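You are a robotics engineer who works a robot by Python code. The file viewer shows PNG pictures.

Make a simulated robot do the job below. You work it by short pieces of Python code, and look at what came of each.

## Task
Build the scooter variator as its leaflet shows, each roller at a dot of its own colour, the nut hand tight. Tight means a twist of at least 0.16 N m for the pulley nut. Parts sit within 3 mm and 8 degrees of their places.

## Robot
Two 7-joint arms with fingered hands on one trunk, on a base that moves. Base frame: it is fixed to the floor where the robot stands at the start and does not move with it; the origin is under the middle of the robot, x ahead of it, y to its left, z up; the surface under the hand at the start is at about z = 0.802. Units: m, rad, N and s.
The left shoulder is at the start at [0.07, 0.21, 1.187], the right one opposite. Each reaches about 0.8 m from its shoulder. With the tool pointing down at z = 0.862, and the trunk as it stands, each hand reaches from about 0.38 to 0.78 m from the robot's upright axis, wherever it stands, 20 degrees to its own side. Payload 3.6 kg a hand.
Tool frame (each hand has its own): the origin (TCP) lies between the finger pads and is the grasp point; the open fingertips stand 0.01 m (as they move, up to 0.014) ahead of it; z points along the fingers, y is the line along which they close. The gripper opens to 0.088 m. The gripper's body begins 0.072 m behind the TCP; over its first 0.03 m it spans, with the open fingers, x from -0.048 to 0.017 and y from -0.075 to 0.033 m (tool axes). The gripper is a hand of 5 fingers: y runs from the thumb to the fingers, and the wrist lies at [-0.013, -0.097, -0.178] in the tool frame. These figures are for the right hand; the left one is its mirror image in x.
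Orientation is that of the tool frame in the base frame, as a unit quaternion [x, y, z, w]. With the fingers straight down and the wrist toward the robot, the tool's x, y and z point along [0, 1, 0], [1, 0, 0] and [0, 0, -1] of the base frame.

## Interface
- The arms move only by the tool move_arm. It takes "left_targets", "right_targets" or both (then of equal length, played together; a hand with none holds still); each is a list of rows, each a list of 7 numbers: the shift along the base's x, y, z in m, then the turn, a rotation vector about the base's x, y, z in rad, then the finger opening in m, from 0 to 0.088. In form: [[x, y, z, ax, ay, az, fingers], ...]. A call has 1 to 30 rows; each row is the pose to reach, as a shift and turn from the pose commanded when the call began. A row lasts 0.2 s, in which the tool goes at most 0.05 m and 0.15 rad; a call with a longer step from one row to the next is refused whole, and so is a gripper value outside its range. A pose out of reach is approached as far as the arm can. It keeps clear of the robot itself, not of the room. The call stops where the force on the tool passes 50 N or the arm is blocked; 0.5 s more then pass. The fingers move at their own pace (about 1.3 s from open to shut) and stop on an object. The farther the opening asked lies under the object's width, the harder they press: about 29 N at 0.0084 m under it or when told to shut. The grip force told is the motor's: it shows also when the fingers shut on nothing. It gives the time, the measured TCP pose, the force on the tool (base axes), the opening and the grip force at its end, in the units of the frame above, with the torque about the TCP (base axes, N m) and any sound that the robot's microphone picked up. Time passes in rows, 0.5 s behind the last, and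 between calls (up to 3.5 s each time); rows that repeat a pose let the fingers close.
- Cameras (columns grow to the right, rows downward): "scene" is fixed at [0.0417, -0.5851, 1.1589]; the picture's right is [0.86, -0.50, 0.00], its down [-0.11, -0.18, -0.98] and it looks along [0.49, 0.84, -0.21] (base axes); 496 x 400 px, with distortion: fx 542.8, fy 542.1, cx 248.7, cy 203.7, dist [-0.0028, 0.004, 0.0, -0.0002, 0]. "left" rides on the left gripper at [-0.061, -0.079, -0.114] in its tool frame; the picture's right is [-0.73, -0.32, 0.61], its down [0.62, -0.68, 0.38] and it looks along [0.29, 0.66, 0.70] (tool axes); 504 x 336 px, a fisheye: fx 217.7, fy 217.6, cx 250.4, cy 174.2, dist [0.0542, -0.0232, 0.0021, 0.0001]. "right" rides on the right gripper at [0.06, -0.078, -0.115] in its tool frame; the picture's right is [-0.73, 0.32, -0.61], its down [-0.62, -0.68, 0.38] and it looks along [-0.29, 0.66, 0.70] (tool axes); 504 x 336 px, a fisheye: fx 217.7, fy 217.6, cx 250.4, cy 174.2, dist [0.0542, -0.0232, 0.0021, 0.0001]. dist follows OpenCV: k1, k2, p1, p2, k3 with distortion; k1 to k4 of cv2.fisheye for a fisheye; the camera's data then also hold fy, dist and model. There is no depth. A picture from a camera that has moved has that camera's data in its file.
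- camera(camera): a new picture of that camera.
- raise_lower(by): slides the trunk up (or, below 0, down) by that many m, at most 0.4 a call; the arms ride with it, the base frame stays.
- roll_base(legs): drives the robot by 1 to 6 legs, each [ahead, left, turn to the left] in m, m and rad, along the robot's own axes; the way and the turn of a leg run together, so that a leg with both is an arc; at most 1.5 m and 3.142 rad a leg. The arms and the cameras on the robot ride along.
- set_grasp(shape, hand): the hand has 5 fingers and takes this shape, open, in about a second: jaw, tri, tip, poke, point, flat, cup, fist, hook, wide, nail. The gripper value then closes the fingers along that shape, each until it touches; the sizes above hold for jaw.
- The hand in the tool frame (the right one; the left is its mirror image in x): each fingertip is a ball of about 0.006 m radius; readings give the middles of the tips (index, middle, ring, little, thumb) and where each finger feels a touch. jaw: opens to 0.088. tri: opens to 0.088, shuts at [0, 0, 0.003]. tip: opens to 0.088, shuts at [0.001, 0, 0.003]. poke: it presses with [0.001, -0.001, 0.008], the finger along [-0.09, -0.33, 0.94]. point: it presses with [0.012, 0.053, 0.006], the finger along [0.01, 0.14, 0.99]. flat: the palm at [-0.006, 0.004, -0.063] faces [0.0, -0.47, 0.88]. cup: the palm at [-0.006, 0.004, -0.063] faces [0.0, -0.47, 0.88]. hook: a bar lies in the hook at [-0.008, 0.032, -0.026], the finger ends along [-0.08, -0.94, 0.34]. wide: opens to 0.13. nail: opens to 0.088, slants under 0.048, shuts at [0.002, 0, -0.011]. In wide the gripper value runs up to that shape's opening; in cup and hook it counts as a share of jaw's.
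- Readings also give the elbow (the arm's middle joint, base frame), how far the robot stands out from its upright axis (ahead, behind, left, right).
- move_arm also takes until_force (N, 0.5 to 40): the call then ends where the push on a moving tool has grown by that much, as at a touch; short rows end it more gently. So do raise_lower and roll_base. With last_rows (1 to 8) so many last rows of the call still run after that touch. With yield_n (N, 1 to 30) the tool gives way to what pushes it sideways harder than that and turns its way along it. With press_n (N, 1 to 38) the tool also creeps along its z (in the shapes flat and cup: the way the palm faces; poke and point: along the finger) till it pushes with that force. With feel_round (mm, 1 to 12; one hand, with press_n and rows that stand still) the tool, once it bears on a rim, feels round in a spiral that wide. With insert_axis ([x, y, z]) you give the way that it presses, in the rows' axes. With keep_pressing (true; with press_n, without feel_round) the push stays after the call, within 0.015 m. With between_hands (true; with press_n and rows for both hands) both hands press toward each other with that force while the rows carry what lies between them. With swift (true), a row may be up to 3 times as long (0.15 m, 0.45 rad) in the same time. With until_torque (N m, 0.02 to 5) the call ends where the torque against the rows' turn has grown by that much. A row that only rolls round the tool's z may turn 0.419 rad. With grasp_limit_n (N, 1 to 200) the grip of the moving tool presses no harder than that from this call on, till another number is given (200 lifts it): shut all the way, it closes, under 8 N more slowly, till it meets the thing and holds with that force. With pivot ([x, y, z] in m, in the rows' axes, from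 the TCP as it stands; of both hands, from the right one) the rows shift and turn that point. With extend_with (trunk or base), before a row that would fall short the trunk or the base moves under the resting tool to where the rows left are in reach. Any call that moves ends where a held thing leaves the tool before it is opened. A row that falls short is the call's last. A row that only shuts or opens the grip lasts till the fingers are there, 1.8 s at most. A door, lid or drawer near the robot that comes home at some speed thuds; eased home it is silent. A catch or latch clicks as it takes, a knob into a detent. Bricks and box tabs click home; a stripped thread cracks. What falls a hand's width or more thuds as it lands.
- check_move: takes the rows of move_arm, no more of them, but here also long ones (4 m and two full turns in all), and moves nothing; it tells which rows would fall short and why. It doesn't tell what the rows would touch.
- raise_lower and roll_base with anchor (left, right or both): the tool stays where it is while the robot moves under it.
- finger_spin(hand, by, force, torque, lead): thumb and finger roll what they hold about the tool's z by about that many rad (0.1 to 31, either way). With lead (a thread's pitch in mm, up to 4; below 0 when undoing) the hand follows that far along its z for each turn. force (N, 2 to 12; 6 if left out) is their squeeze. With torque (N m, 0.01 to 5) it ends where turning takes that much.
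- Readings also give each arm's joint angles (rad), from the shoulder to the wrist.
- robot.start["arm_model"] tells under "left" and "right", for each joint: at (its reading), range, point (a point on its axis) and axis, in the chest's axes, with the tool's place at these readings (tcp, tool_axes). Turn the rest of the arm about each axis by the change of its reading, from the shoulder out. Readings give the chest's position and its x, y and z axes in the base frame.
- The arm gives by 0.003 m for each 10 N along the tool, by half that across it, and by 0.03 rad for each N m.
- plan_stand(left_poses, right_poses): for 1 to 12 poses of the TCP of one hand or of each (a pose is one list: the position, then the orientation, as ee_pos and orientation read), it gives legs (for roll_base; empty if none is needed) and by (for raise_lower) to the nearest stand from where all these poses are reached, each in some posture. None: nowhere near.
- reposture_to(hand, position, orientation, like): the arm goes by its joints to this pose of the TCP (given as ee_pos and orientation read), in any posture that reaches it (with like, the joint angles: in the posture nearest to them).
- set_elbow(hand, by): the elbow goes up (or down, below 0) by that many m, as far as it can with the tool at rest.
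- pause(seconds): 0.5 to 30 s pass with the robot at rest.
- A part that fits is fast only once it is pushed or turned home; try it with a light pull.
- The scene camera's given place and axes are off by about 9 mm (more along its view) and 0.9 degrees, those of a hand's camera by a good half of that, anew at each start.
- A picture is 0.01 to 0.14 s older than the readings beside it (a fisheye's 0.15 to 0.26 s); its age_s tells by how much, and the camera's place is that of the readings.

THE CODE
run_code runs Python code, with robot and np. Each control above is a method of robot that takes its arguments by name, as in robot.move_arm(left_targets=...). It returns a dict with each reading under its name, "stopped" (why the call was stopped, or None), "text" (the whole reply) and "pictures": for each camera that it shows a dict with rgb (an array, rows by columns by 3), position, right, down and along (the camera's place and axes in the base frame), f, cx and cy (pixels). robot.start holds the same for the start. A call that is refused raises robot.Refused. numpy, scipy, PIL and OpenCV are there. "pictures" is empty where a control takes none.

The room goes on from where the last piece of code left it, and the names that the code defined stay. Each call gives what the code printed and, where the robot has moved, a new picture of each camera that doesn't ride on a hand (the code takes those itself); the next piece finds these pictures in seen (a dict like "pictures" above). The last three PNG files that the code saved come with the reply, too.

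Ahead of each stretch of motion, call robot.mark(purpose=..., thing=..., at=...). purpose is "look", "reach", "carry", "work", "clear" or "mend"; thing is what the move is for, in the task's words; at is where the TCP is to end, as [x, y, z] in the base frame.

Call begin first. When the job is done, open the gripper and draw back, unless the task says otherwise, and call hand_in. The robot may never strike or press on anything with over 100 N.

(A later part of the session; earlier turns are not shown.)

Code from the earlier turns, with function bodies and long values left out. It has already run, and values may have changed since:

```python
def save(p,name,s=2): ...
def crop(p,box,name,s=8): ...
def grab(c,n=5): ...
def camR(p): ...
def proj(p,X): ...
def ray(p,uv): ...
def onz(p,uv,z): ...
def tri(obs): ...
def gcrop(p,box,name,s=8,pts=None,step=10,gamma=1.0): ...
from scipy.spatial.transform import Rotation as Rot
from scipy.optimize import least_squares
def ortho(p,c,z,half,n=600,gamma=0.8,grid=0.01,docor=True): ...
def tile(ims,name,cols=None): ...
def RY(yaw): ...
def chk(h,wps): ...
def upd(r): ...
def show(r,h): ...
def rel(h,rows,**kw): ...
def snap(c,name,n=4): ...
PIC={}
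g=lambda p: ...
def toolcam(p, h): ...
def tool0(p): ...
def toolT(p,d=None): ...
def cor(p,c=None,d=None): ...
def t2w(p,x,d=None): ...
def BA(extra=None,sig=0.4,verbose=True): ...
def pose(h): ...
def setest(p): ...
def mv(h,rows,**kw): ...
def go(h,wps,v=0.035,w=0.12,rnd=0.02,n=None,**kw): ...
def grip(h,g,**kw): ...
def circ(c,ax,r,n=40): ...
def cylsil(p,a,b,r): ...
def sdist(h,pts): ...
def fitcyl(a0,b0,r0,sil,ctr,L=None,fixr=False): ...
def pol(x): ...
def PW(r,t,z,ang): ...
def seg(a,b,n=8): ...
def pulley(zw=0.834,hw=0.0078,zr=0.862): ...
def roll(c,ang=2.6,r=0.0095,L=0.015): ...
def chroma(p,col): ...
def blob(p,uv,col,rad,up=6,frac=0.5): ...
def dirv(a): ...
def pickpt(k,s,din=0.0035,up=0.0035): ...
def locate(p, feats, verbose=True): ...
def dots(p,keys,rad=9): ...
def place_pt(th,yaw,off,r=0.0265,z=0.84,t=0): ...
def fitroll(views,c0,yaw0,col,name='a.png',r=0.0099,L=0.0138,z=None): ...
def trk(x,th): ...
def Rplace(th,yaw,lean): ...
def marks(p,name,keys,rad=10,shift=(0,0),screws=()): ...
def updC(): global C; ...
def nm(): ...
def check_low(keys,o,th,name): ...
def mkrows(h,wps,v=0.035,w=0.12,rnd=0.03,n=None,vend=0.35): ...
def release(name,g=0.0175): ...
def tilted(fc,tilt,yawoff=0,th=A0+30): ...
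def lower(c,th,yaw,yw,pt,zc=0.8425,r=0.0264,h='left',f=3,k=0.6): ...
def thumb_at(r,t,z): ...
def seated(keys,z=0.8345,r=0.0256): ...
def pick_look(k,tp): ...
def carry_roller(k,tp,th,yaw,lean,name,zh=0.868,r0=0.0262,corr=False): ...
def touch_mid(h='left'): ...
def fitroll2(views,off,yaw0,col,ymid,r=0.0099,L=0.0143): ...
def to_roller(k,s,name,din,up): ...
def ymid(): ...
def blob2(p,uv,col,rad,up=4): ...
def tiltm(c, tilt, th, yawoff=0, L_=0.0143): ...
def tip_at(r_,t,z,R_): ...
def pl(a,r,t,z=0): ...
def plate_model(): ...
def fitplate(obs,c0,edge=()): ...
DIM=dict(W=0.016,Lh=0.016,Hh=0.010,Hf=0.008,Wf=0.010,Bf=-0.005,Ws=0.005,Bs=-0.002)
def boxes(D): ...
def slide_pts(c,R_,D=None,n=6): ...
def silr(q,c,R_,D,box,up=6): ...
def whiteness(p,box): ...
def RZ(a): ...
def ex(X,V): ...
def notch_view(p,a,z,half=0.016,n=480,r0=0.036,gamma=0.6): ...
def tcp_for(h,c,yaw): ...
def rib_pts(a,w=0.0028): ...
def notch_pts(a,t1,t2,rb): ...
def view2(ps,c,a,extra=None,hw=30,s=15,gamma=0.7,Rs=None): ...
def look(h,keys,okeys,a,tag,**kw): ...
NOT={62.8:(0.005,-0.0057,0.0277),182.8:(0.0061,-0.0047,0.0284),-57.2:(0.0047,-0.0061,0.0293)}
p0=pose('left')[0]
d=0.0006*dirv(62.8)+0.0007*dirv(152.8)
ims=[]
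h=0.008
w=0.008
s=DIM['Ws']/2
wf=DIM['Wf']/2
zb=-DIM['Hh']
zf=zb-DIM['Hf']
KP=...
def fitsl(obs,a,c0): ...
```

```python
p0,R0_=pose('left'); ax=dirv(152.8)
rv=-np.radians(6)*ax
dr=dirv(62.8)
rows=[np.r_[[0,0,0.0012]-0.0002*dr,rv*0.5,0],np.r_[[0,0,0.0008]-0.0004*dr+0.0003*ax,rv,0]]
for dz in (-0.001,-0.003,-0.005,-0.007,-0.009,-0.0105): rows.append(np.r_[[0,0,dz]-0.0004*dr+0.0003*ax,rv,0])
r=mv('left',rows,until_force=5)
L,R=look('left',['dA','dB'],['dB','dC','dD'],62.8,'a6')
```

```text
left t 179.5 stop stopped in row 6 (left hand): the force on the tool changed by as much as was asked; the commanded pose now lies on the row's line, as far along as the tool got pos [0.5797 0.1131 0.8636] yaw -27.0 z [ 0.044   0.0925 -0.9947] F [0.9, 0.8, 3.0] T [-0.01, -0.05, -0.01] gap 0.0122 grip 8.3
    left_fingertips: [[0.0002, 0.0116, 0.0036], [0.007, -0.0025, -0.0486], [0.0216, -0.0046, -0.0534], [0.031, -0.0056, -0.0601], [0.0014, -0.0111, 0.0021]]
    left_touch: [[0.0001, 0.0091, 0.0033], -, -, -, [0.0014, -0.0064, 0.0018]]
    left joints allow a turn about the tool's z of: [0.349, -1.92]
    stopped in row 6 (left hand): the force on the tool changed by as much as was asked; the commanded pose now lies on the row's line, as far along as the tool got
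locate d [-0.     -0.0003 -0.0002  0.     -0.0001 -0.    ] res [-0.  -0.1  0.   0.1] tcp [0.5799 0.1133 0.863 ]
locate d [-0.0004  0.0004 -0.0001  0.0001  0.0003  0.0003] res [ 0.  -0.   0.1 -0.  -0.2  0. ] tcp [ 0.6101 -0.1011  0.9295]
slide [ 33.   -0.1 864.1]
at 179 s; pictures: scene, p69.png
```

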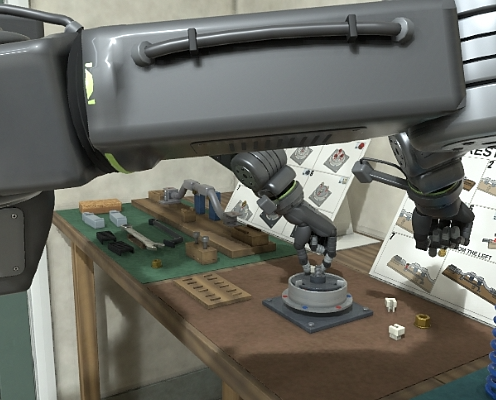

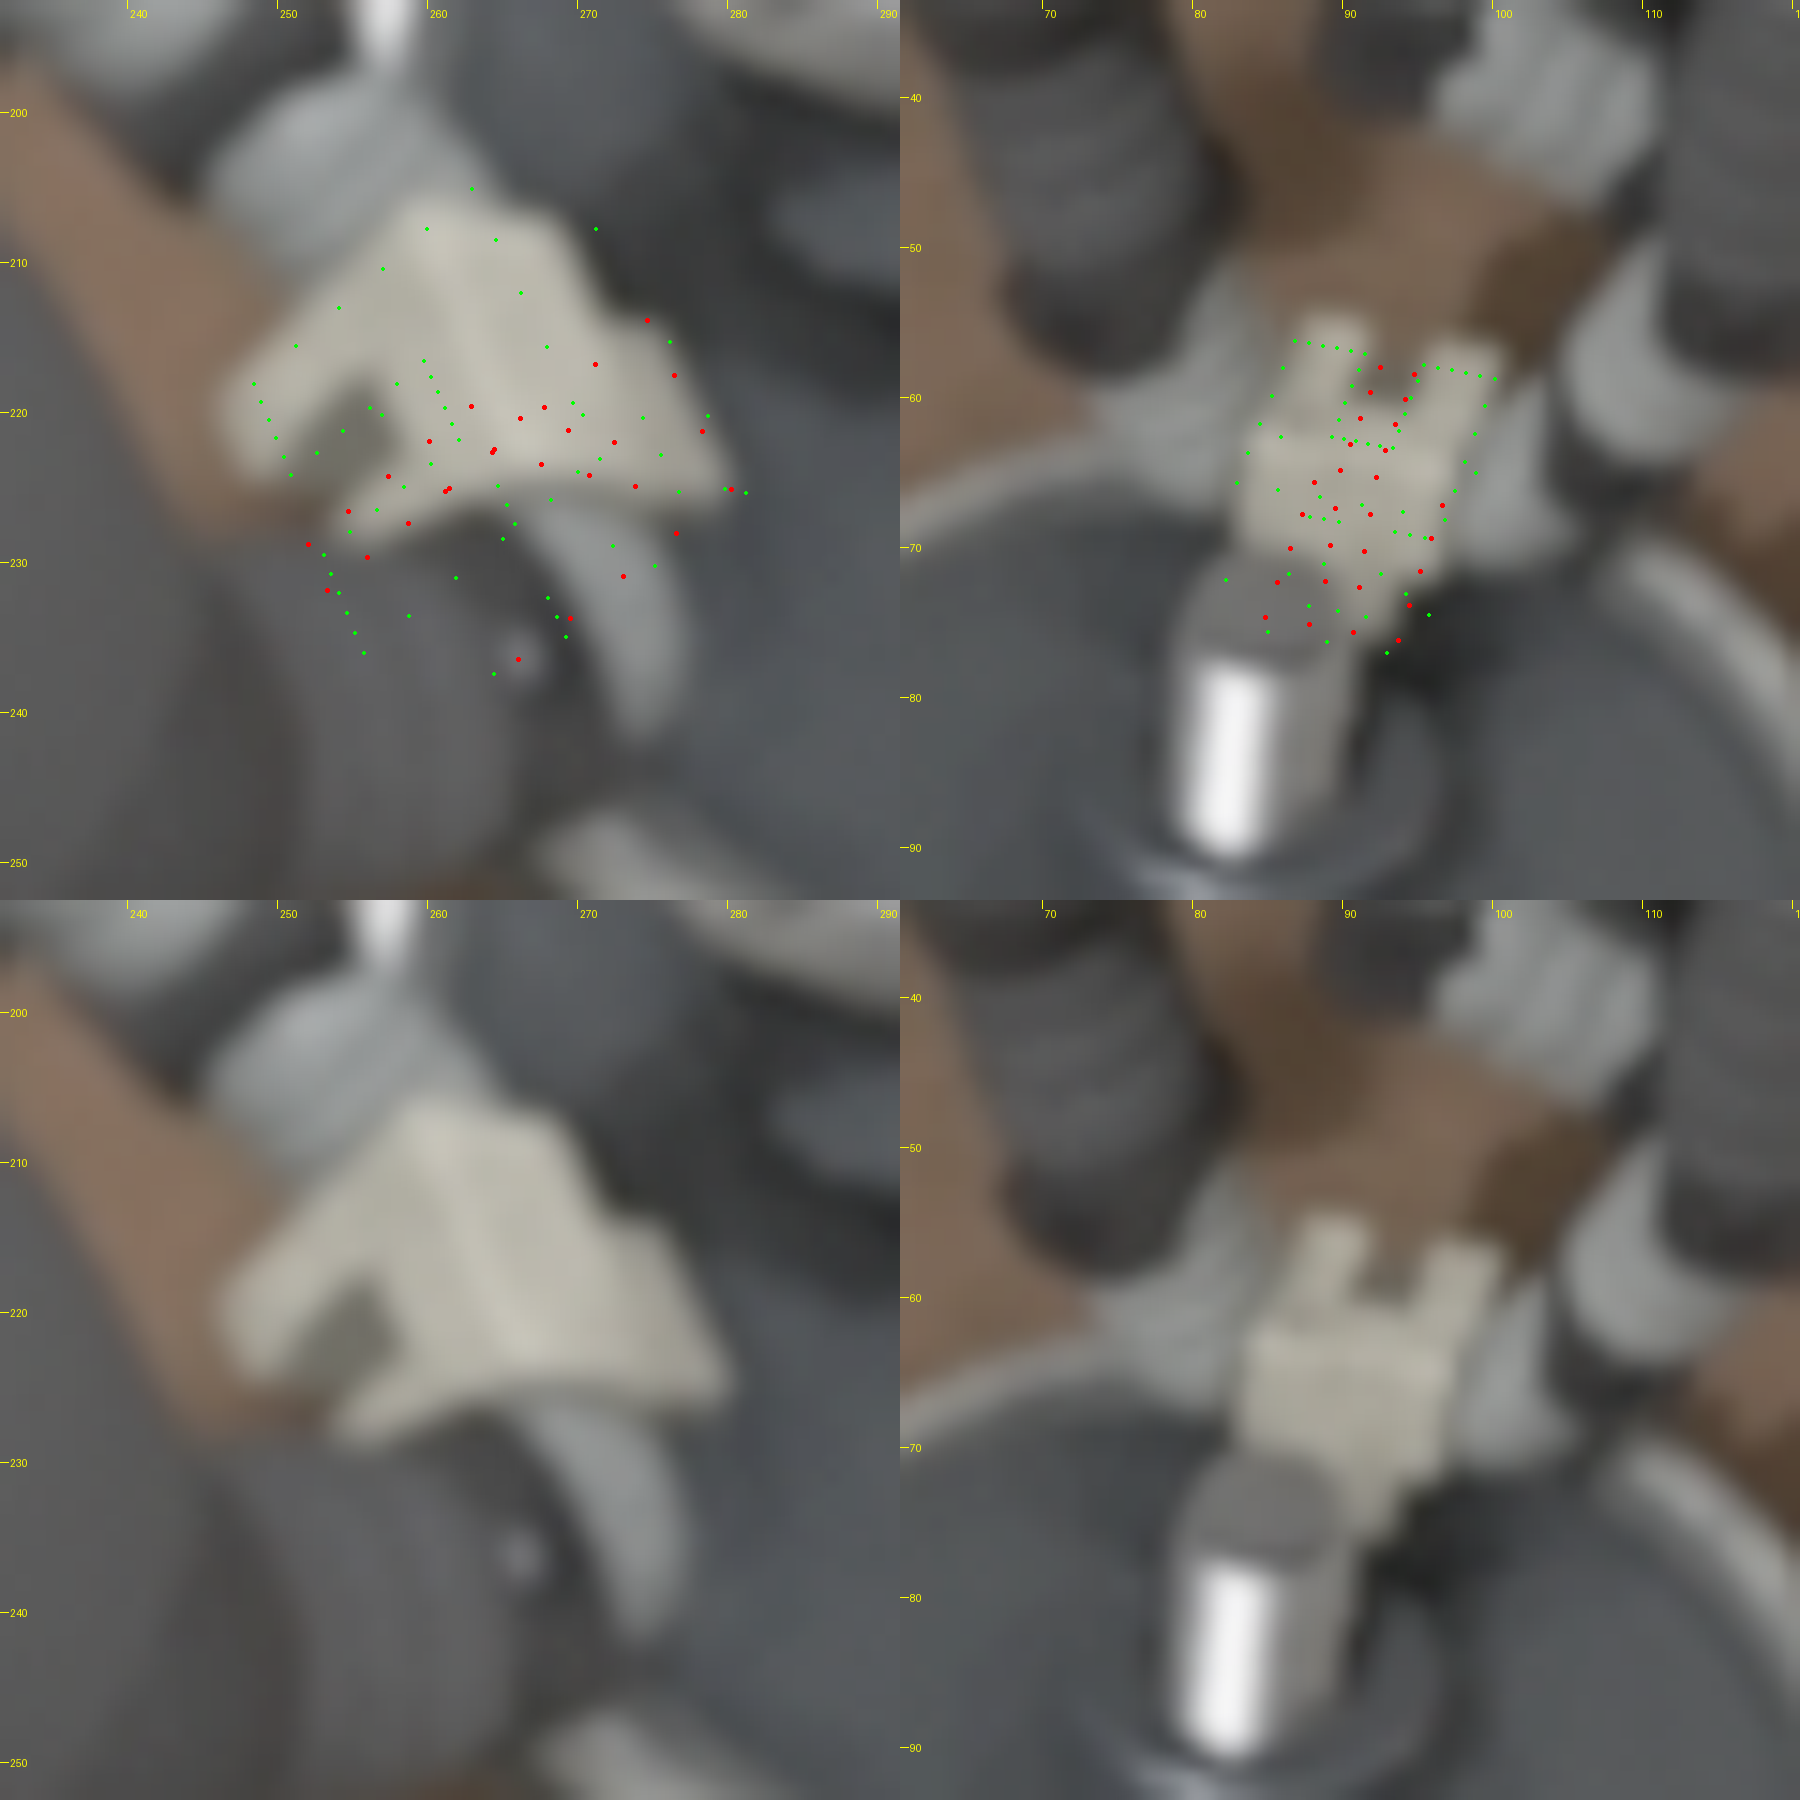

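```python
c6,R6=fitsl([(PIC['a6l'],KP,[(245.8,219.3),(248.6,225.2),(256.2,217.3),(258.7,223.6),(258.7,205.8),(268.5,206.8),(280.6,225.8),(275.7,213.6)]),(PIC['a6r'],[[h,w,0],[h,-w,0],[DIM['Bs'],0,0],[DIM['Bf'],-wf,zf]],[(87.7,54.1),(101.2,56.5),(92.6,60.5),(93.2,75.8)])],62.8,PW(0.034,0,0.866,62.8))
Pt,Rt=toolT(PIC['a6l']); ct=Rt.T@(c6-Pt); Rin=Rot.from_matrix(Rt).inv()*R6
print('in hand',ct,'tcp',trk(Pt,62.8))
# hand pose that holds the slide with top at c and lean b (deg, + = top outward)
def hand_for(c,a,b,ct,Rin):
    Rs=RZ(a)*Rot.from_euler('y',b,degrees=True); Rh=Rs*Rin.inv(); return np.array(c)-Rh.apply(ct),Rh
ph,Rh=hand_for(PW(0.0335,-0.0003,0.870,62.8),62.8,-1.5,ct,Rin)
print(trk(ph,62.8),np.degrees((Rh*Rot.from_matrix(Rt).inv()).as_rotvec())@np.c_[dirv(62.8),dirv(152.8),[0,0,1]])
print(chk('left',[(ph,Rh),(ph-[0,0,0.012],Rh)]))
```

```text
top [ 34.7  -0.  866.1] rot(r,t,z) deg [ 0.2  8.4 -1.5] foot back [ 27.3   0.2 849.8] res [ 0.6 -0.4  0.1 -0.1 -0.   0.3 -0.4 -0.6  0.   0.1 -0.   0.6 -0.9 -1.1 -0.9  0.7 -0.3  0.5 -0.5  0.9 -0.7 -0.1 -0.4 -0.1]
in hand [ 0.0032  0.0006 -0.0027] tcp [ 31.9   0.6 863. ]
[ 31.2   0.2 866.5] [-0.2015 -9.9247  1.5058]
every row is in reach
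left fingertips at the last pose, as now bent (base frame): [[0.59, 0.108, 0.852], [0.575, 0.108, 0.904], [0.577, 0.12, 0.912], [0.581, 0.127, 0.92], [0.57, 0.119, 0.853]]
at 179 s; pictures: scene
```

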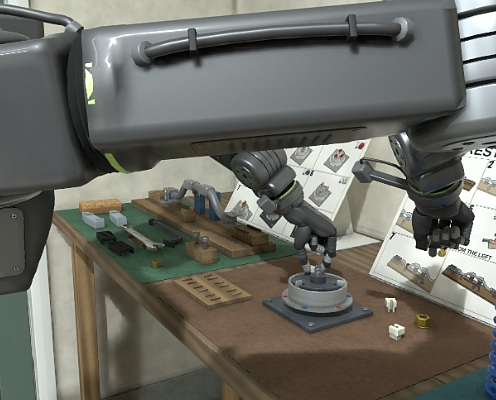

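```python
setest(PIC['a6l']); p0,R0_=pose('left')
ph,Rh=hand_for(PW(0.0331,-0.0002,0.8692,62.8),62.8,-1.0,ct,Rin)
robot.mark(purpose='mend',thing='slide piece',at=list(ph-[0,0,0.011]))
rv=(Rh*R0_.inv()).as_rotvec(); d=ph-p0; dxy=np.r_[d[:2],0]
rows=[np.r_[0.7*dxy+[0,0,0.0025],0*rv,0],np.r_[dxy+[0,0,0.004],0.3*rv,0],np.r_[dxy+[0,0,0.004],0.75*rv,0],np.r_[d+[0,0,0.0001],0.99*rv,0],np.r_[d,rv,0]]
r=mv('left',rows)
L=snap('left','a7l'); R=snap('right','a7r'); locate(L,dots(L,['dA','dB'])); locate(R,dots(R,['dB','dC','dD']))
Pt,Rt=toolT(L); cs=Pt+Rt@ct; Rs=Rot.from_matrix(Rt)*Rin; print(trk(cs,62.8),np.degrees((RZ(62.8).inv()*Rs).as_rotvec()))
view2([L,R],cs,62.8,np.r_[rib_pts(62.8),notch_pts(62.8,*NOT[62.8])],Rs=Rs)
```

```text
meas-cmd mm [-1.3 -0.3  1. ] rot [0.0019 0.0033 0.    ]
left t 180.7 stop None pos [0.5792 0.1121 0.866 ] yaw -25.5 z [ 0.1149  0.2363 -0.9649] F [0.9, -0.2, 0.2] T [-0.01, -0.04, -0.03] gap 0.0123 grip 9.7
    left_fingertips: [[0.0002, 0.0116, 0.0036], [0.007, -0.0025, -0.0486], [0.021, -0.0039, -0.0555], [0.0311, -0.0035, -0.0579], [-0.0012, -0.0119, 0.002]]
    left_touch: [[0.0001, 0.0086, 0.0032], -, -, -, [0.0006, -0.0077, 0.0017]]
    left joints allow a turn about the tool's z of: [0.524, -1.571]
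locate d [ 0.0007 -0.0003 -0.0002 -0.0001 -0.0002  0.0001] res [ 0.  -0.2 -0.   0.1] tcp [0.5791 0.1118 0.8666]
locate d [-0.0004  0.0004  0.      0.0003  0.0003  0.0004] res [-0.   0.   0.  -0.  -0.2 -0. ] tcp [ 0.6101 -0.1012  0.9297]
[ 32.5   0.1 870.1] [ 0.1993 -1.0341  0.0041]
at 181 s; pictures: scene, p70.png
```

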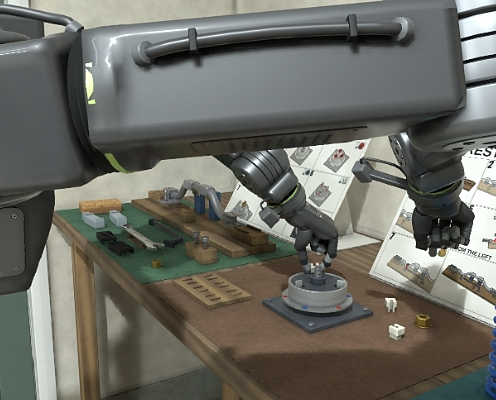

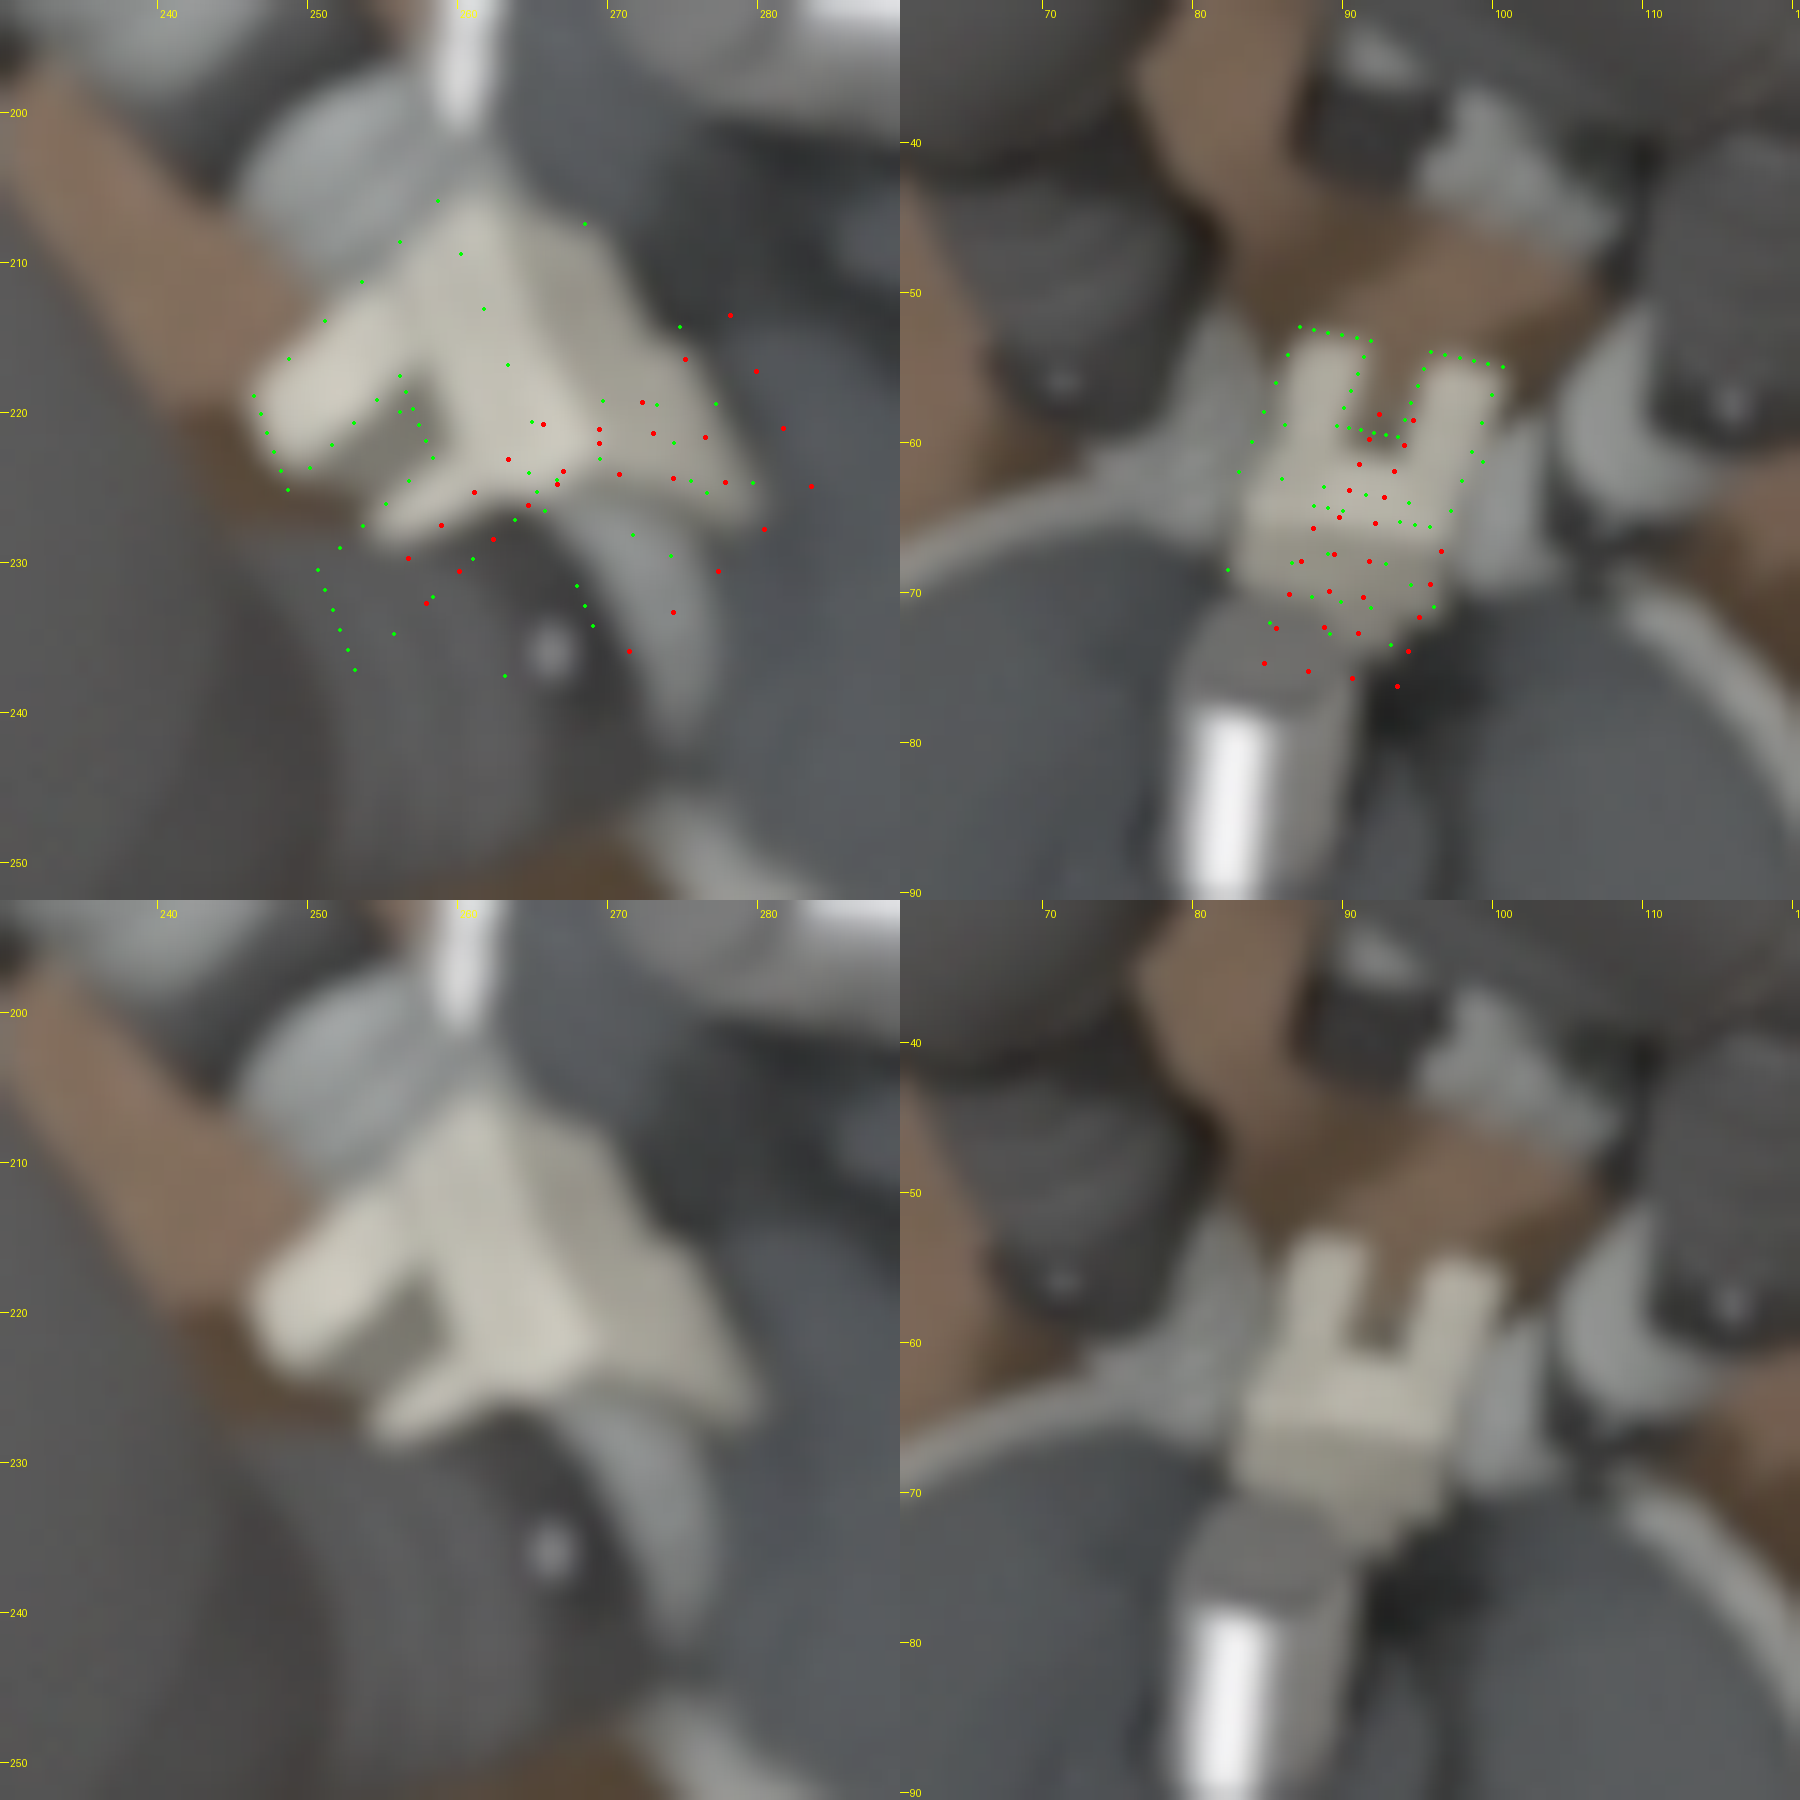

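```python
c7,R7=fitsl([(PIC['a7l'],KP,[(245.8,218.7),(249.3,224.6),(257.8,216.0),(260.2,222.7),(261.3,204),(269.7,207.7),(280.7,227.3),(275.7,215.5)]),(PIC['a7r'],[[h,w,0],[h,-w,0],[DIM['Bs'],0,0],[DIM['Bf'],-wf,zf]],[(87,52.5),(101,55),(91.8,60.8),(93.5,74.3)])],62.8,PW(0.032,0,0.869,62.8))
Pt,Rt=toolT(PIC['a7l']); ct=Rt.T@(c7-Pt); Rin=Rot.from_matrix(Rt).inv()*R7; print(ct)
view2([L,R],c7,62.8,np.r_[rib_pts(62.8),notch_pts(62.8,*NOT[62.8])],Rs=R7)
```

```text
top [ 31.6  -0.2 869.2] rot(r,t,z) deg [ 2.  -8.2  1.3] foot back [ 29.1   0.3 851.5] res [ 1.2 -0.5 -0.  -0.3  0.1  0.7 -0.2 -0.7 -0.1  1.2  0.2  0.4 -0.8 -1.4 -0.5  0.2 -0.   0.2 -0.4  0.5 -0.2 -0.2 -0.3 -0.8]
[ 0.0021  0.0009 -0.0022]
at 181 s; pictures: p71.png
```

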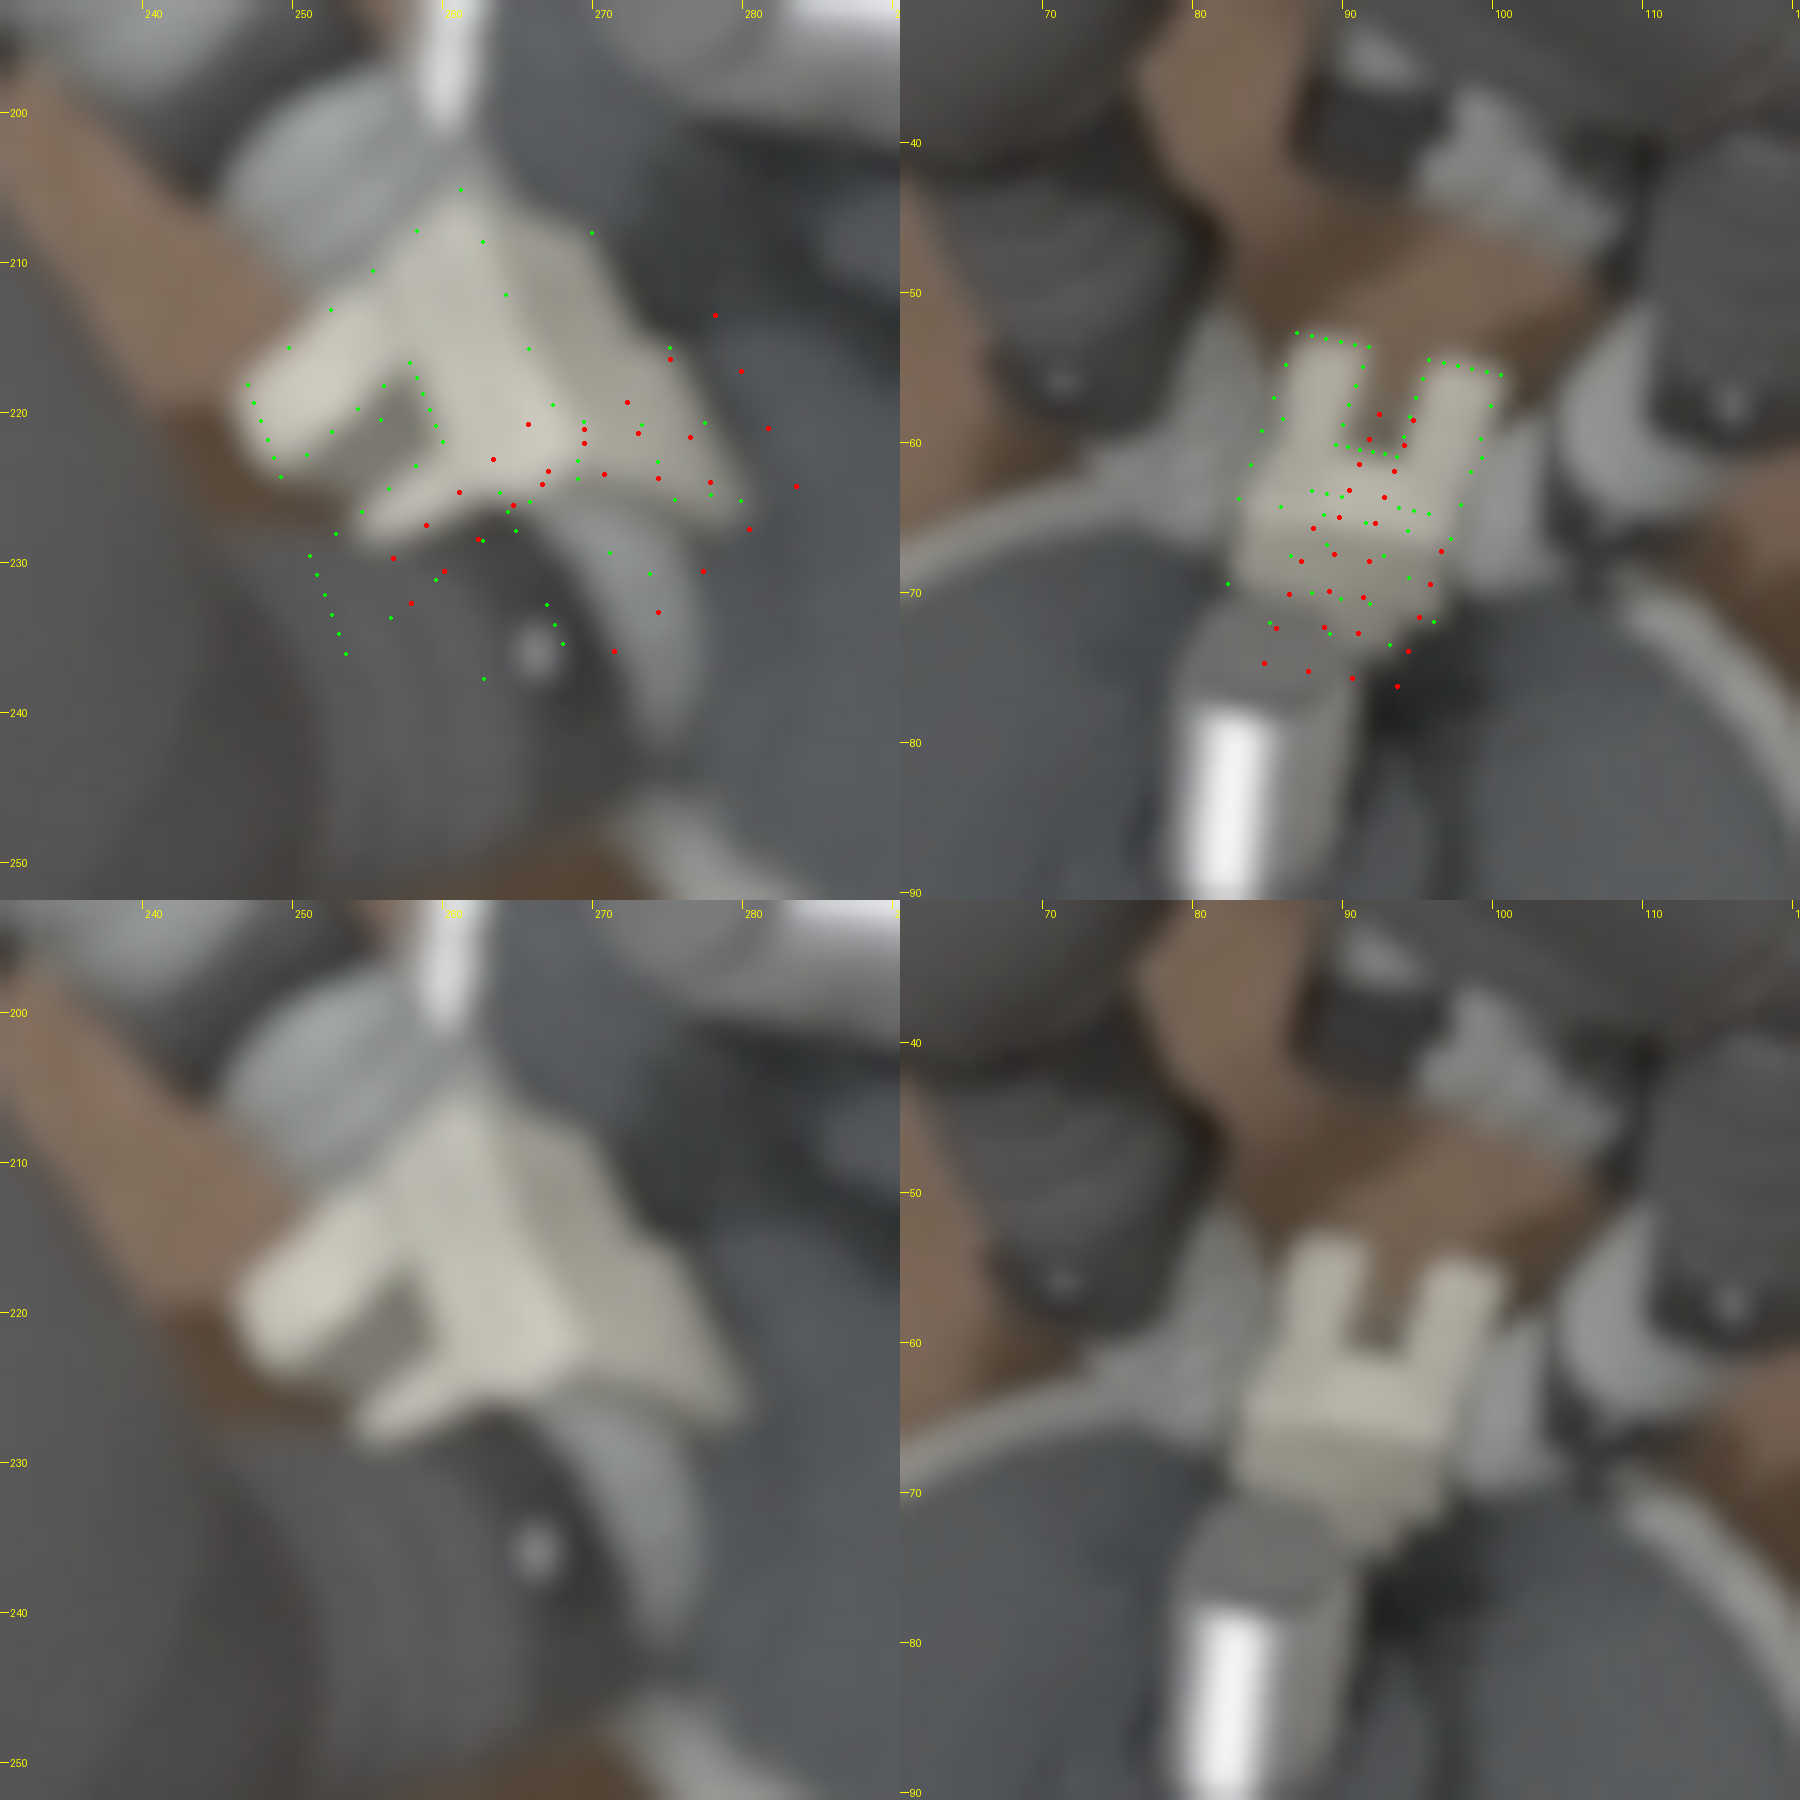

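```python
setest(PIC['a7l']); p0,R0_=pose('left')
robot.mark(purpose='work',thing='slide piece',at=list(hand_for(PW(0.0334,0,0.858,62.8),62.8,0,ct,Rin)[0]))
rows=[]
for rr,zz,b in [(31.6,866.8,-8),(31.6,864.5,-8),(31.8,862.8,-7),(32.5,861.3,-4),(33.2,859.5,-1),(33.4,857.8,0),(33.4,856.3,0)]:
    ph,Rh=hand_for(PW(rr/1000,-0.0001,zz/1000,62.8),62.8,b,ct,Rin); rows.append(np.r_[ph-p0,(Rh*R0_.inv()).as_rotvec(),0])
print(np.round(rows,4))
r=mv('left',rows,until_force=5)
L=snap('left','a8l'); R=snap('right','a8r'); locate(L,dots(L,['dA','dB'])); locate(R,dots(R,['dB','dC','dD']))
Pt,Rt=toolT(L); cs=Pt+Rt@ct; Rs=Rot.from_matrix(Rt)*Rin; print(trk(cs,62.8),np.degrees((RZ(62.8).inv()*Rs).as_rotvec()))
view2([L,R],cs,62.8,np.r_[rib_pts(62.8),notch_pts(62.8,*NOT[62.8])],Rs=Rs)
```

```text
[[-0.      0.     -0.0025 -0.018  -0.0285 -0.0243  0.    ]
 [-0.      0.     -0.0048 -0.018  -0.0285 -0.0243  0.    ]
 [ 0.      0.0002 -0.0064 -0.0336 -0.0207 -0.024   0.    ]
 [ 0.0003  0.0007 -0.0078 -0.0805  0.0027 -0.0231  0.    ]
 [ 0.0006  0.0012 -0.0096 -0.1273  0.0261 -0.0222  0.    ]
 [ 0.0006  0.0013 -0.0112 -0.1429  0.0339 -0.0219  0.    ]
 [ 0.0006  0.0013 -0.0127 -0.1429  0.0339 -0.0219  0.    ]]
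left t 182.6 stop stopped in row 7 (left hand): the force on the tool changed by as much as was asked; the commanded pose now lies on the row's line, as far along as the tool got pos [0.5793 0.114  0.8587] yaw -26.8 z [ 0.09    0.1048 -0.9904] F [0.3, 0.3, 1.5] T [0.03, -0.01, 0.01] gap 0.0115 grip 9.0
    left_fingertips: [[0.0002, 0.0116, 0.0036], [0.007, -0.0025, -0.0486], [0.021, -0.0039, -0.0555], [0.0311, -0.0043, -0.0606], [0.0004, -0.0112, 0.0021]]
    left_touch: [[0.0003, 0.0095, 0.0031], -, -, -, [0.0004, -0.0076, 0.0028]]
    left joints allow a turn about the tool's z of: [0.349, -1.92]
    stopped in row 7 (left hand): the force on the tool changed by as much as was asked; the commanded pose now lies on the row's line, as far along as the tool got
locate d [-0.0001  0.0005 -0.0005  0.0002 -0.0002 -0.    ] res [ 0.1 -0.1 -0.1  0.2] tcp [0.5792 0.1135 0.8582]
locate d [-0.0004  0.0003 -0.0001  0.0001  0.0003  0.0004] res [ 0.   0.   0.  -0.1 -0.2  0.1] tcp [ 0.6103 -0.1011  0.9292]
[ 33.4   0.6 860.7] [-0.1137 -0.7489 -0.1834]
at 183 s; pictures: scene, p72.png
```

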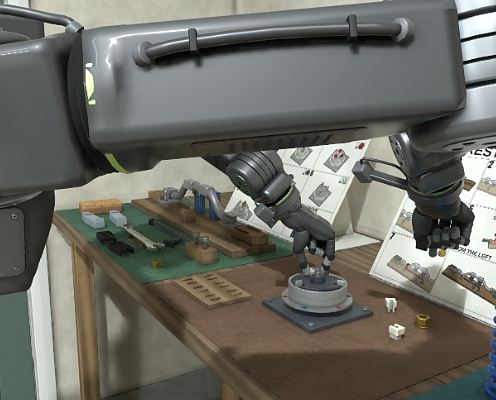

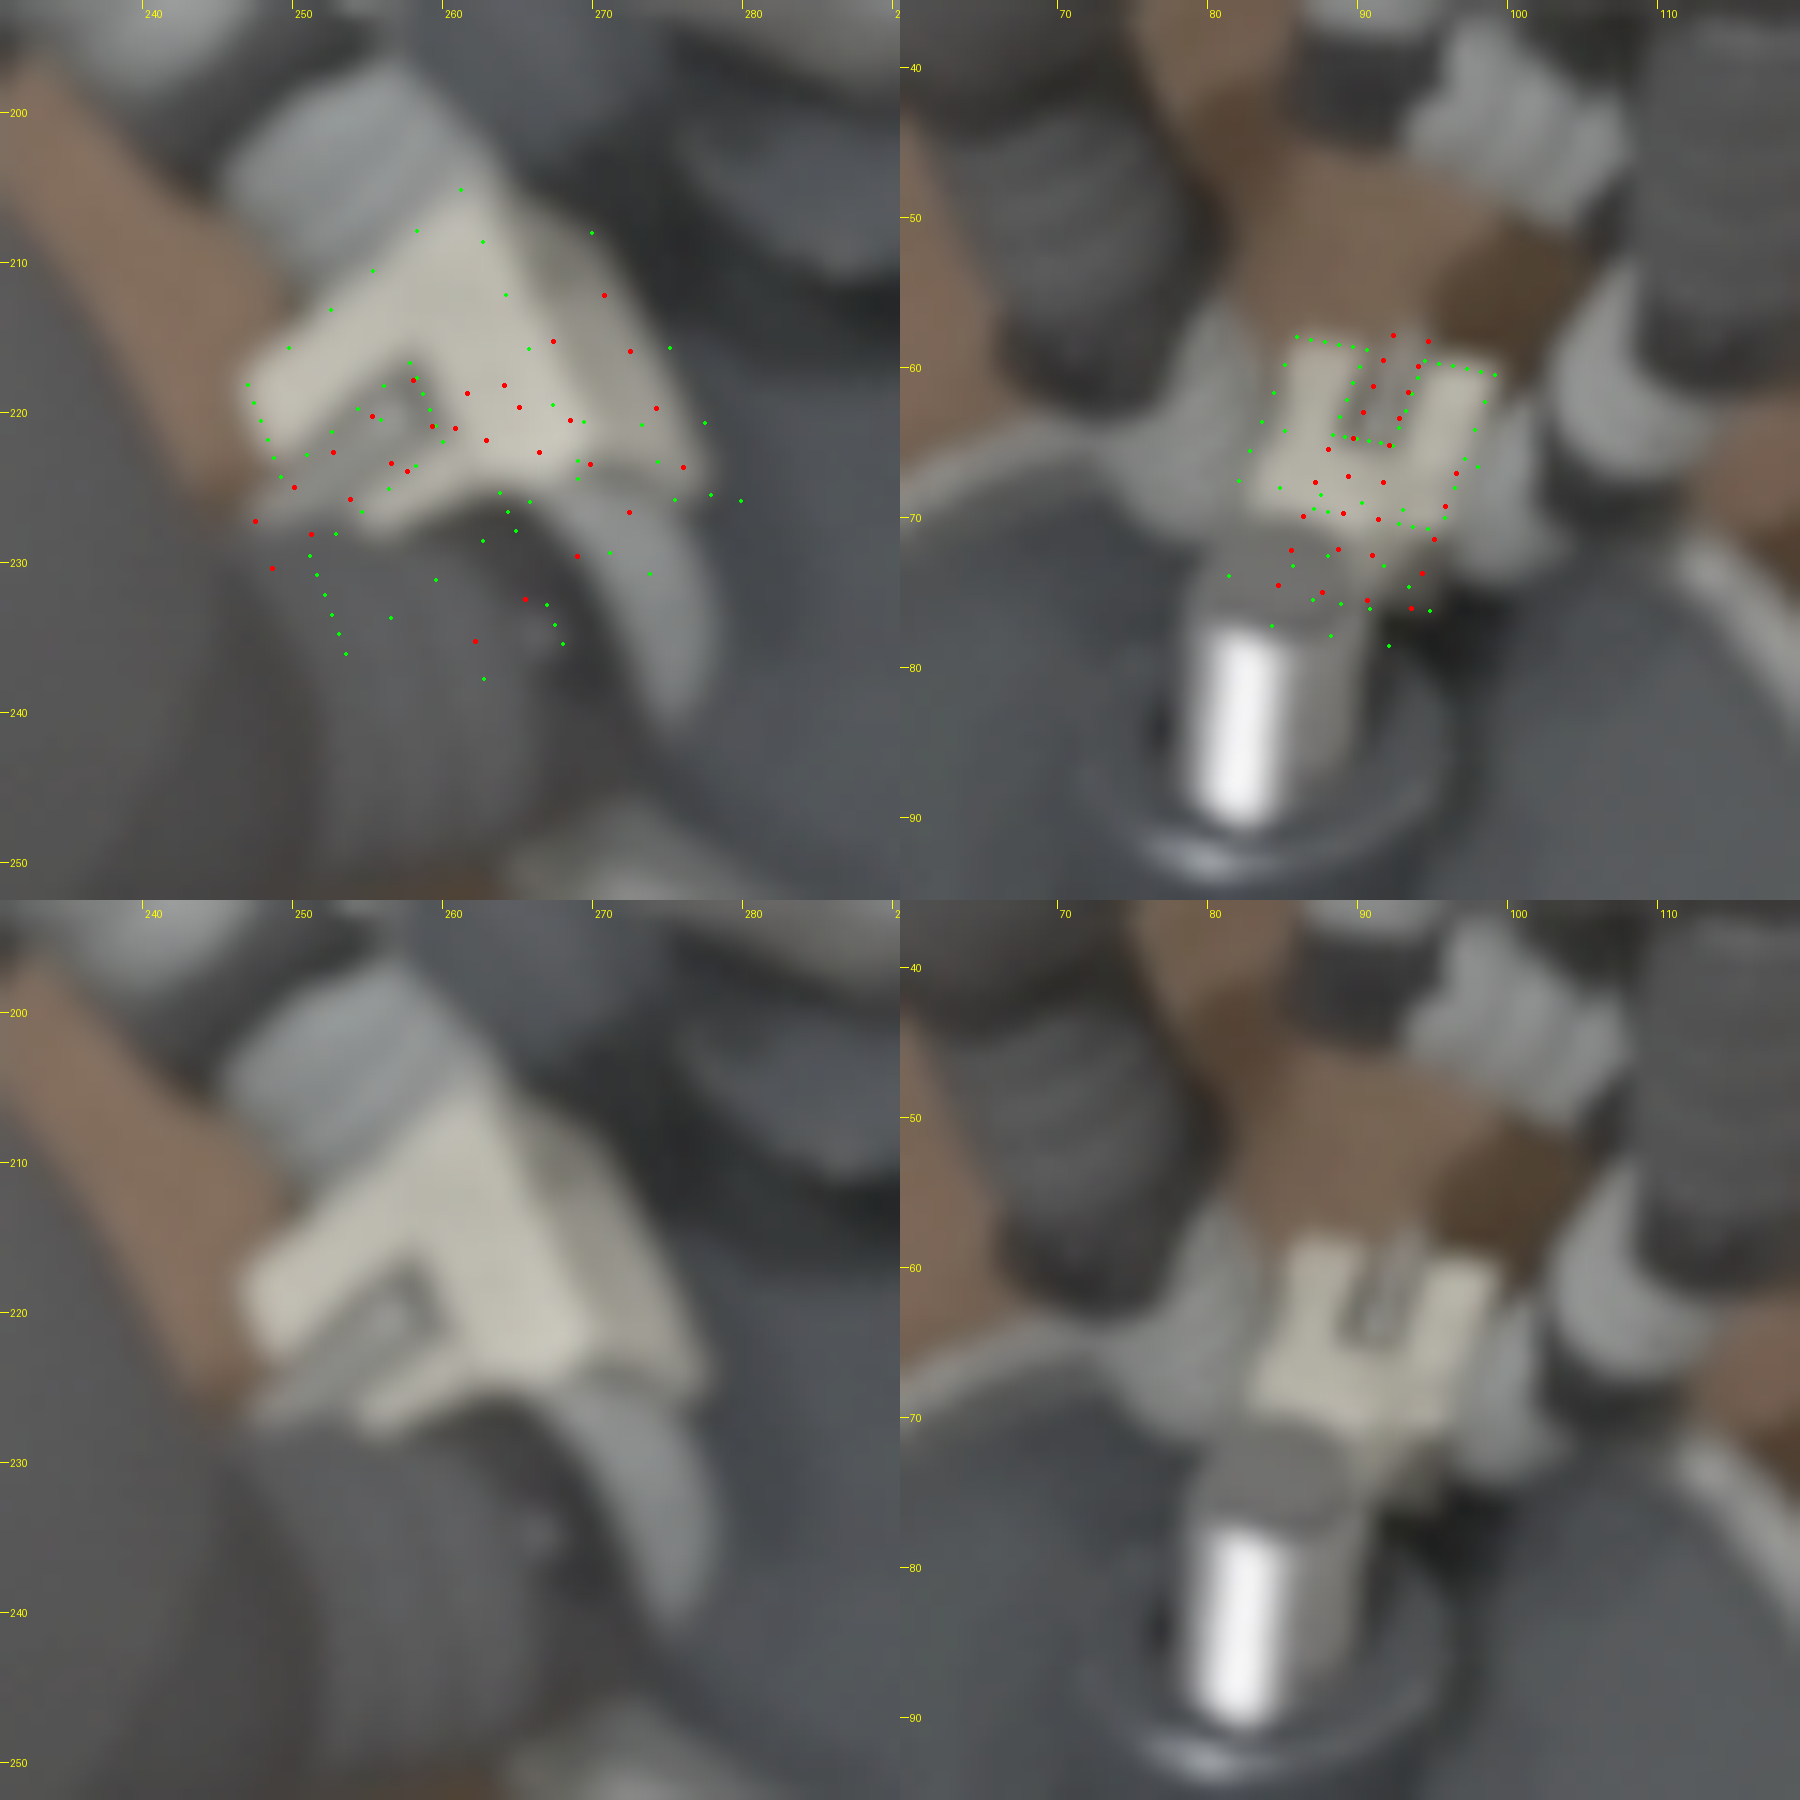

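```python
robot.mark(purpose='clear',thing='slide piece',at=list(pose('left')[0]+[0,0,0.03]))
r=mv('left',[[0,0,0.0005,0,0,0,0.023],[0,0,0.0007,0,0,0,0.023]])
L=snap('left','a9l'); R=snap('right','a9r'); locate(L,dots(L,['dA','dB'])); locate(R,dots(R,['dB','dC','dD']))
view2([L,R],PW(0.0335,0,0.8583,62.8),62.8,rib_pts(62.8))
```

```text
meas-cmd mm [-0.1 -0.4  0.4] rot [-0.006   0.0056  0.0028]
left t 184.3 stop None pos [0.5793 0.1139 0.8595] yaw -26.7 z [ 0.0883  0.1031 -0.9907] F [-0.7, 0.9, 0.9] T [-0.05, 0.03, -0.02] gap 0.0227 grip 0.0
    left_fingertips: [[0.0001, 0.0177, 0.0035], [0.007, -0.0025, -0.0486], [0.021, -0.0039, -0.0555], [0.0311, -0.0043, -0.0606], [0.0, -0.0192, 0.0029]]
    left_touch: [-, -, -, -, [-0.0034, -0.0222, 0.0098]]
    left joints allow a turn about the tool's z of: [0.349, -1.92]
locate d [-0.      0.0002 -0.0005  0.0002 -0.0001 -0.0002] res [ 0.  -0.1  0.   0.2] tcp [0.5792 0.113  0.8591]
locate d [-0.0004  0.0004  0.0001  0.0003  0.0002  0.0005] res [-0.   0.1  0.  -0.1 -0.1 -0. ] tcp [ 0.6101 -0.101   0.9297]
at 184 s; pictures: scene, p73.png
```

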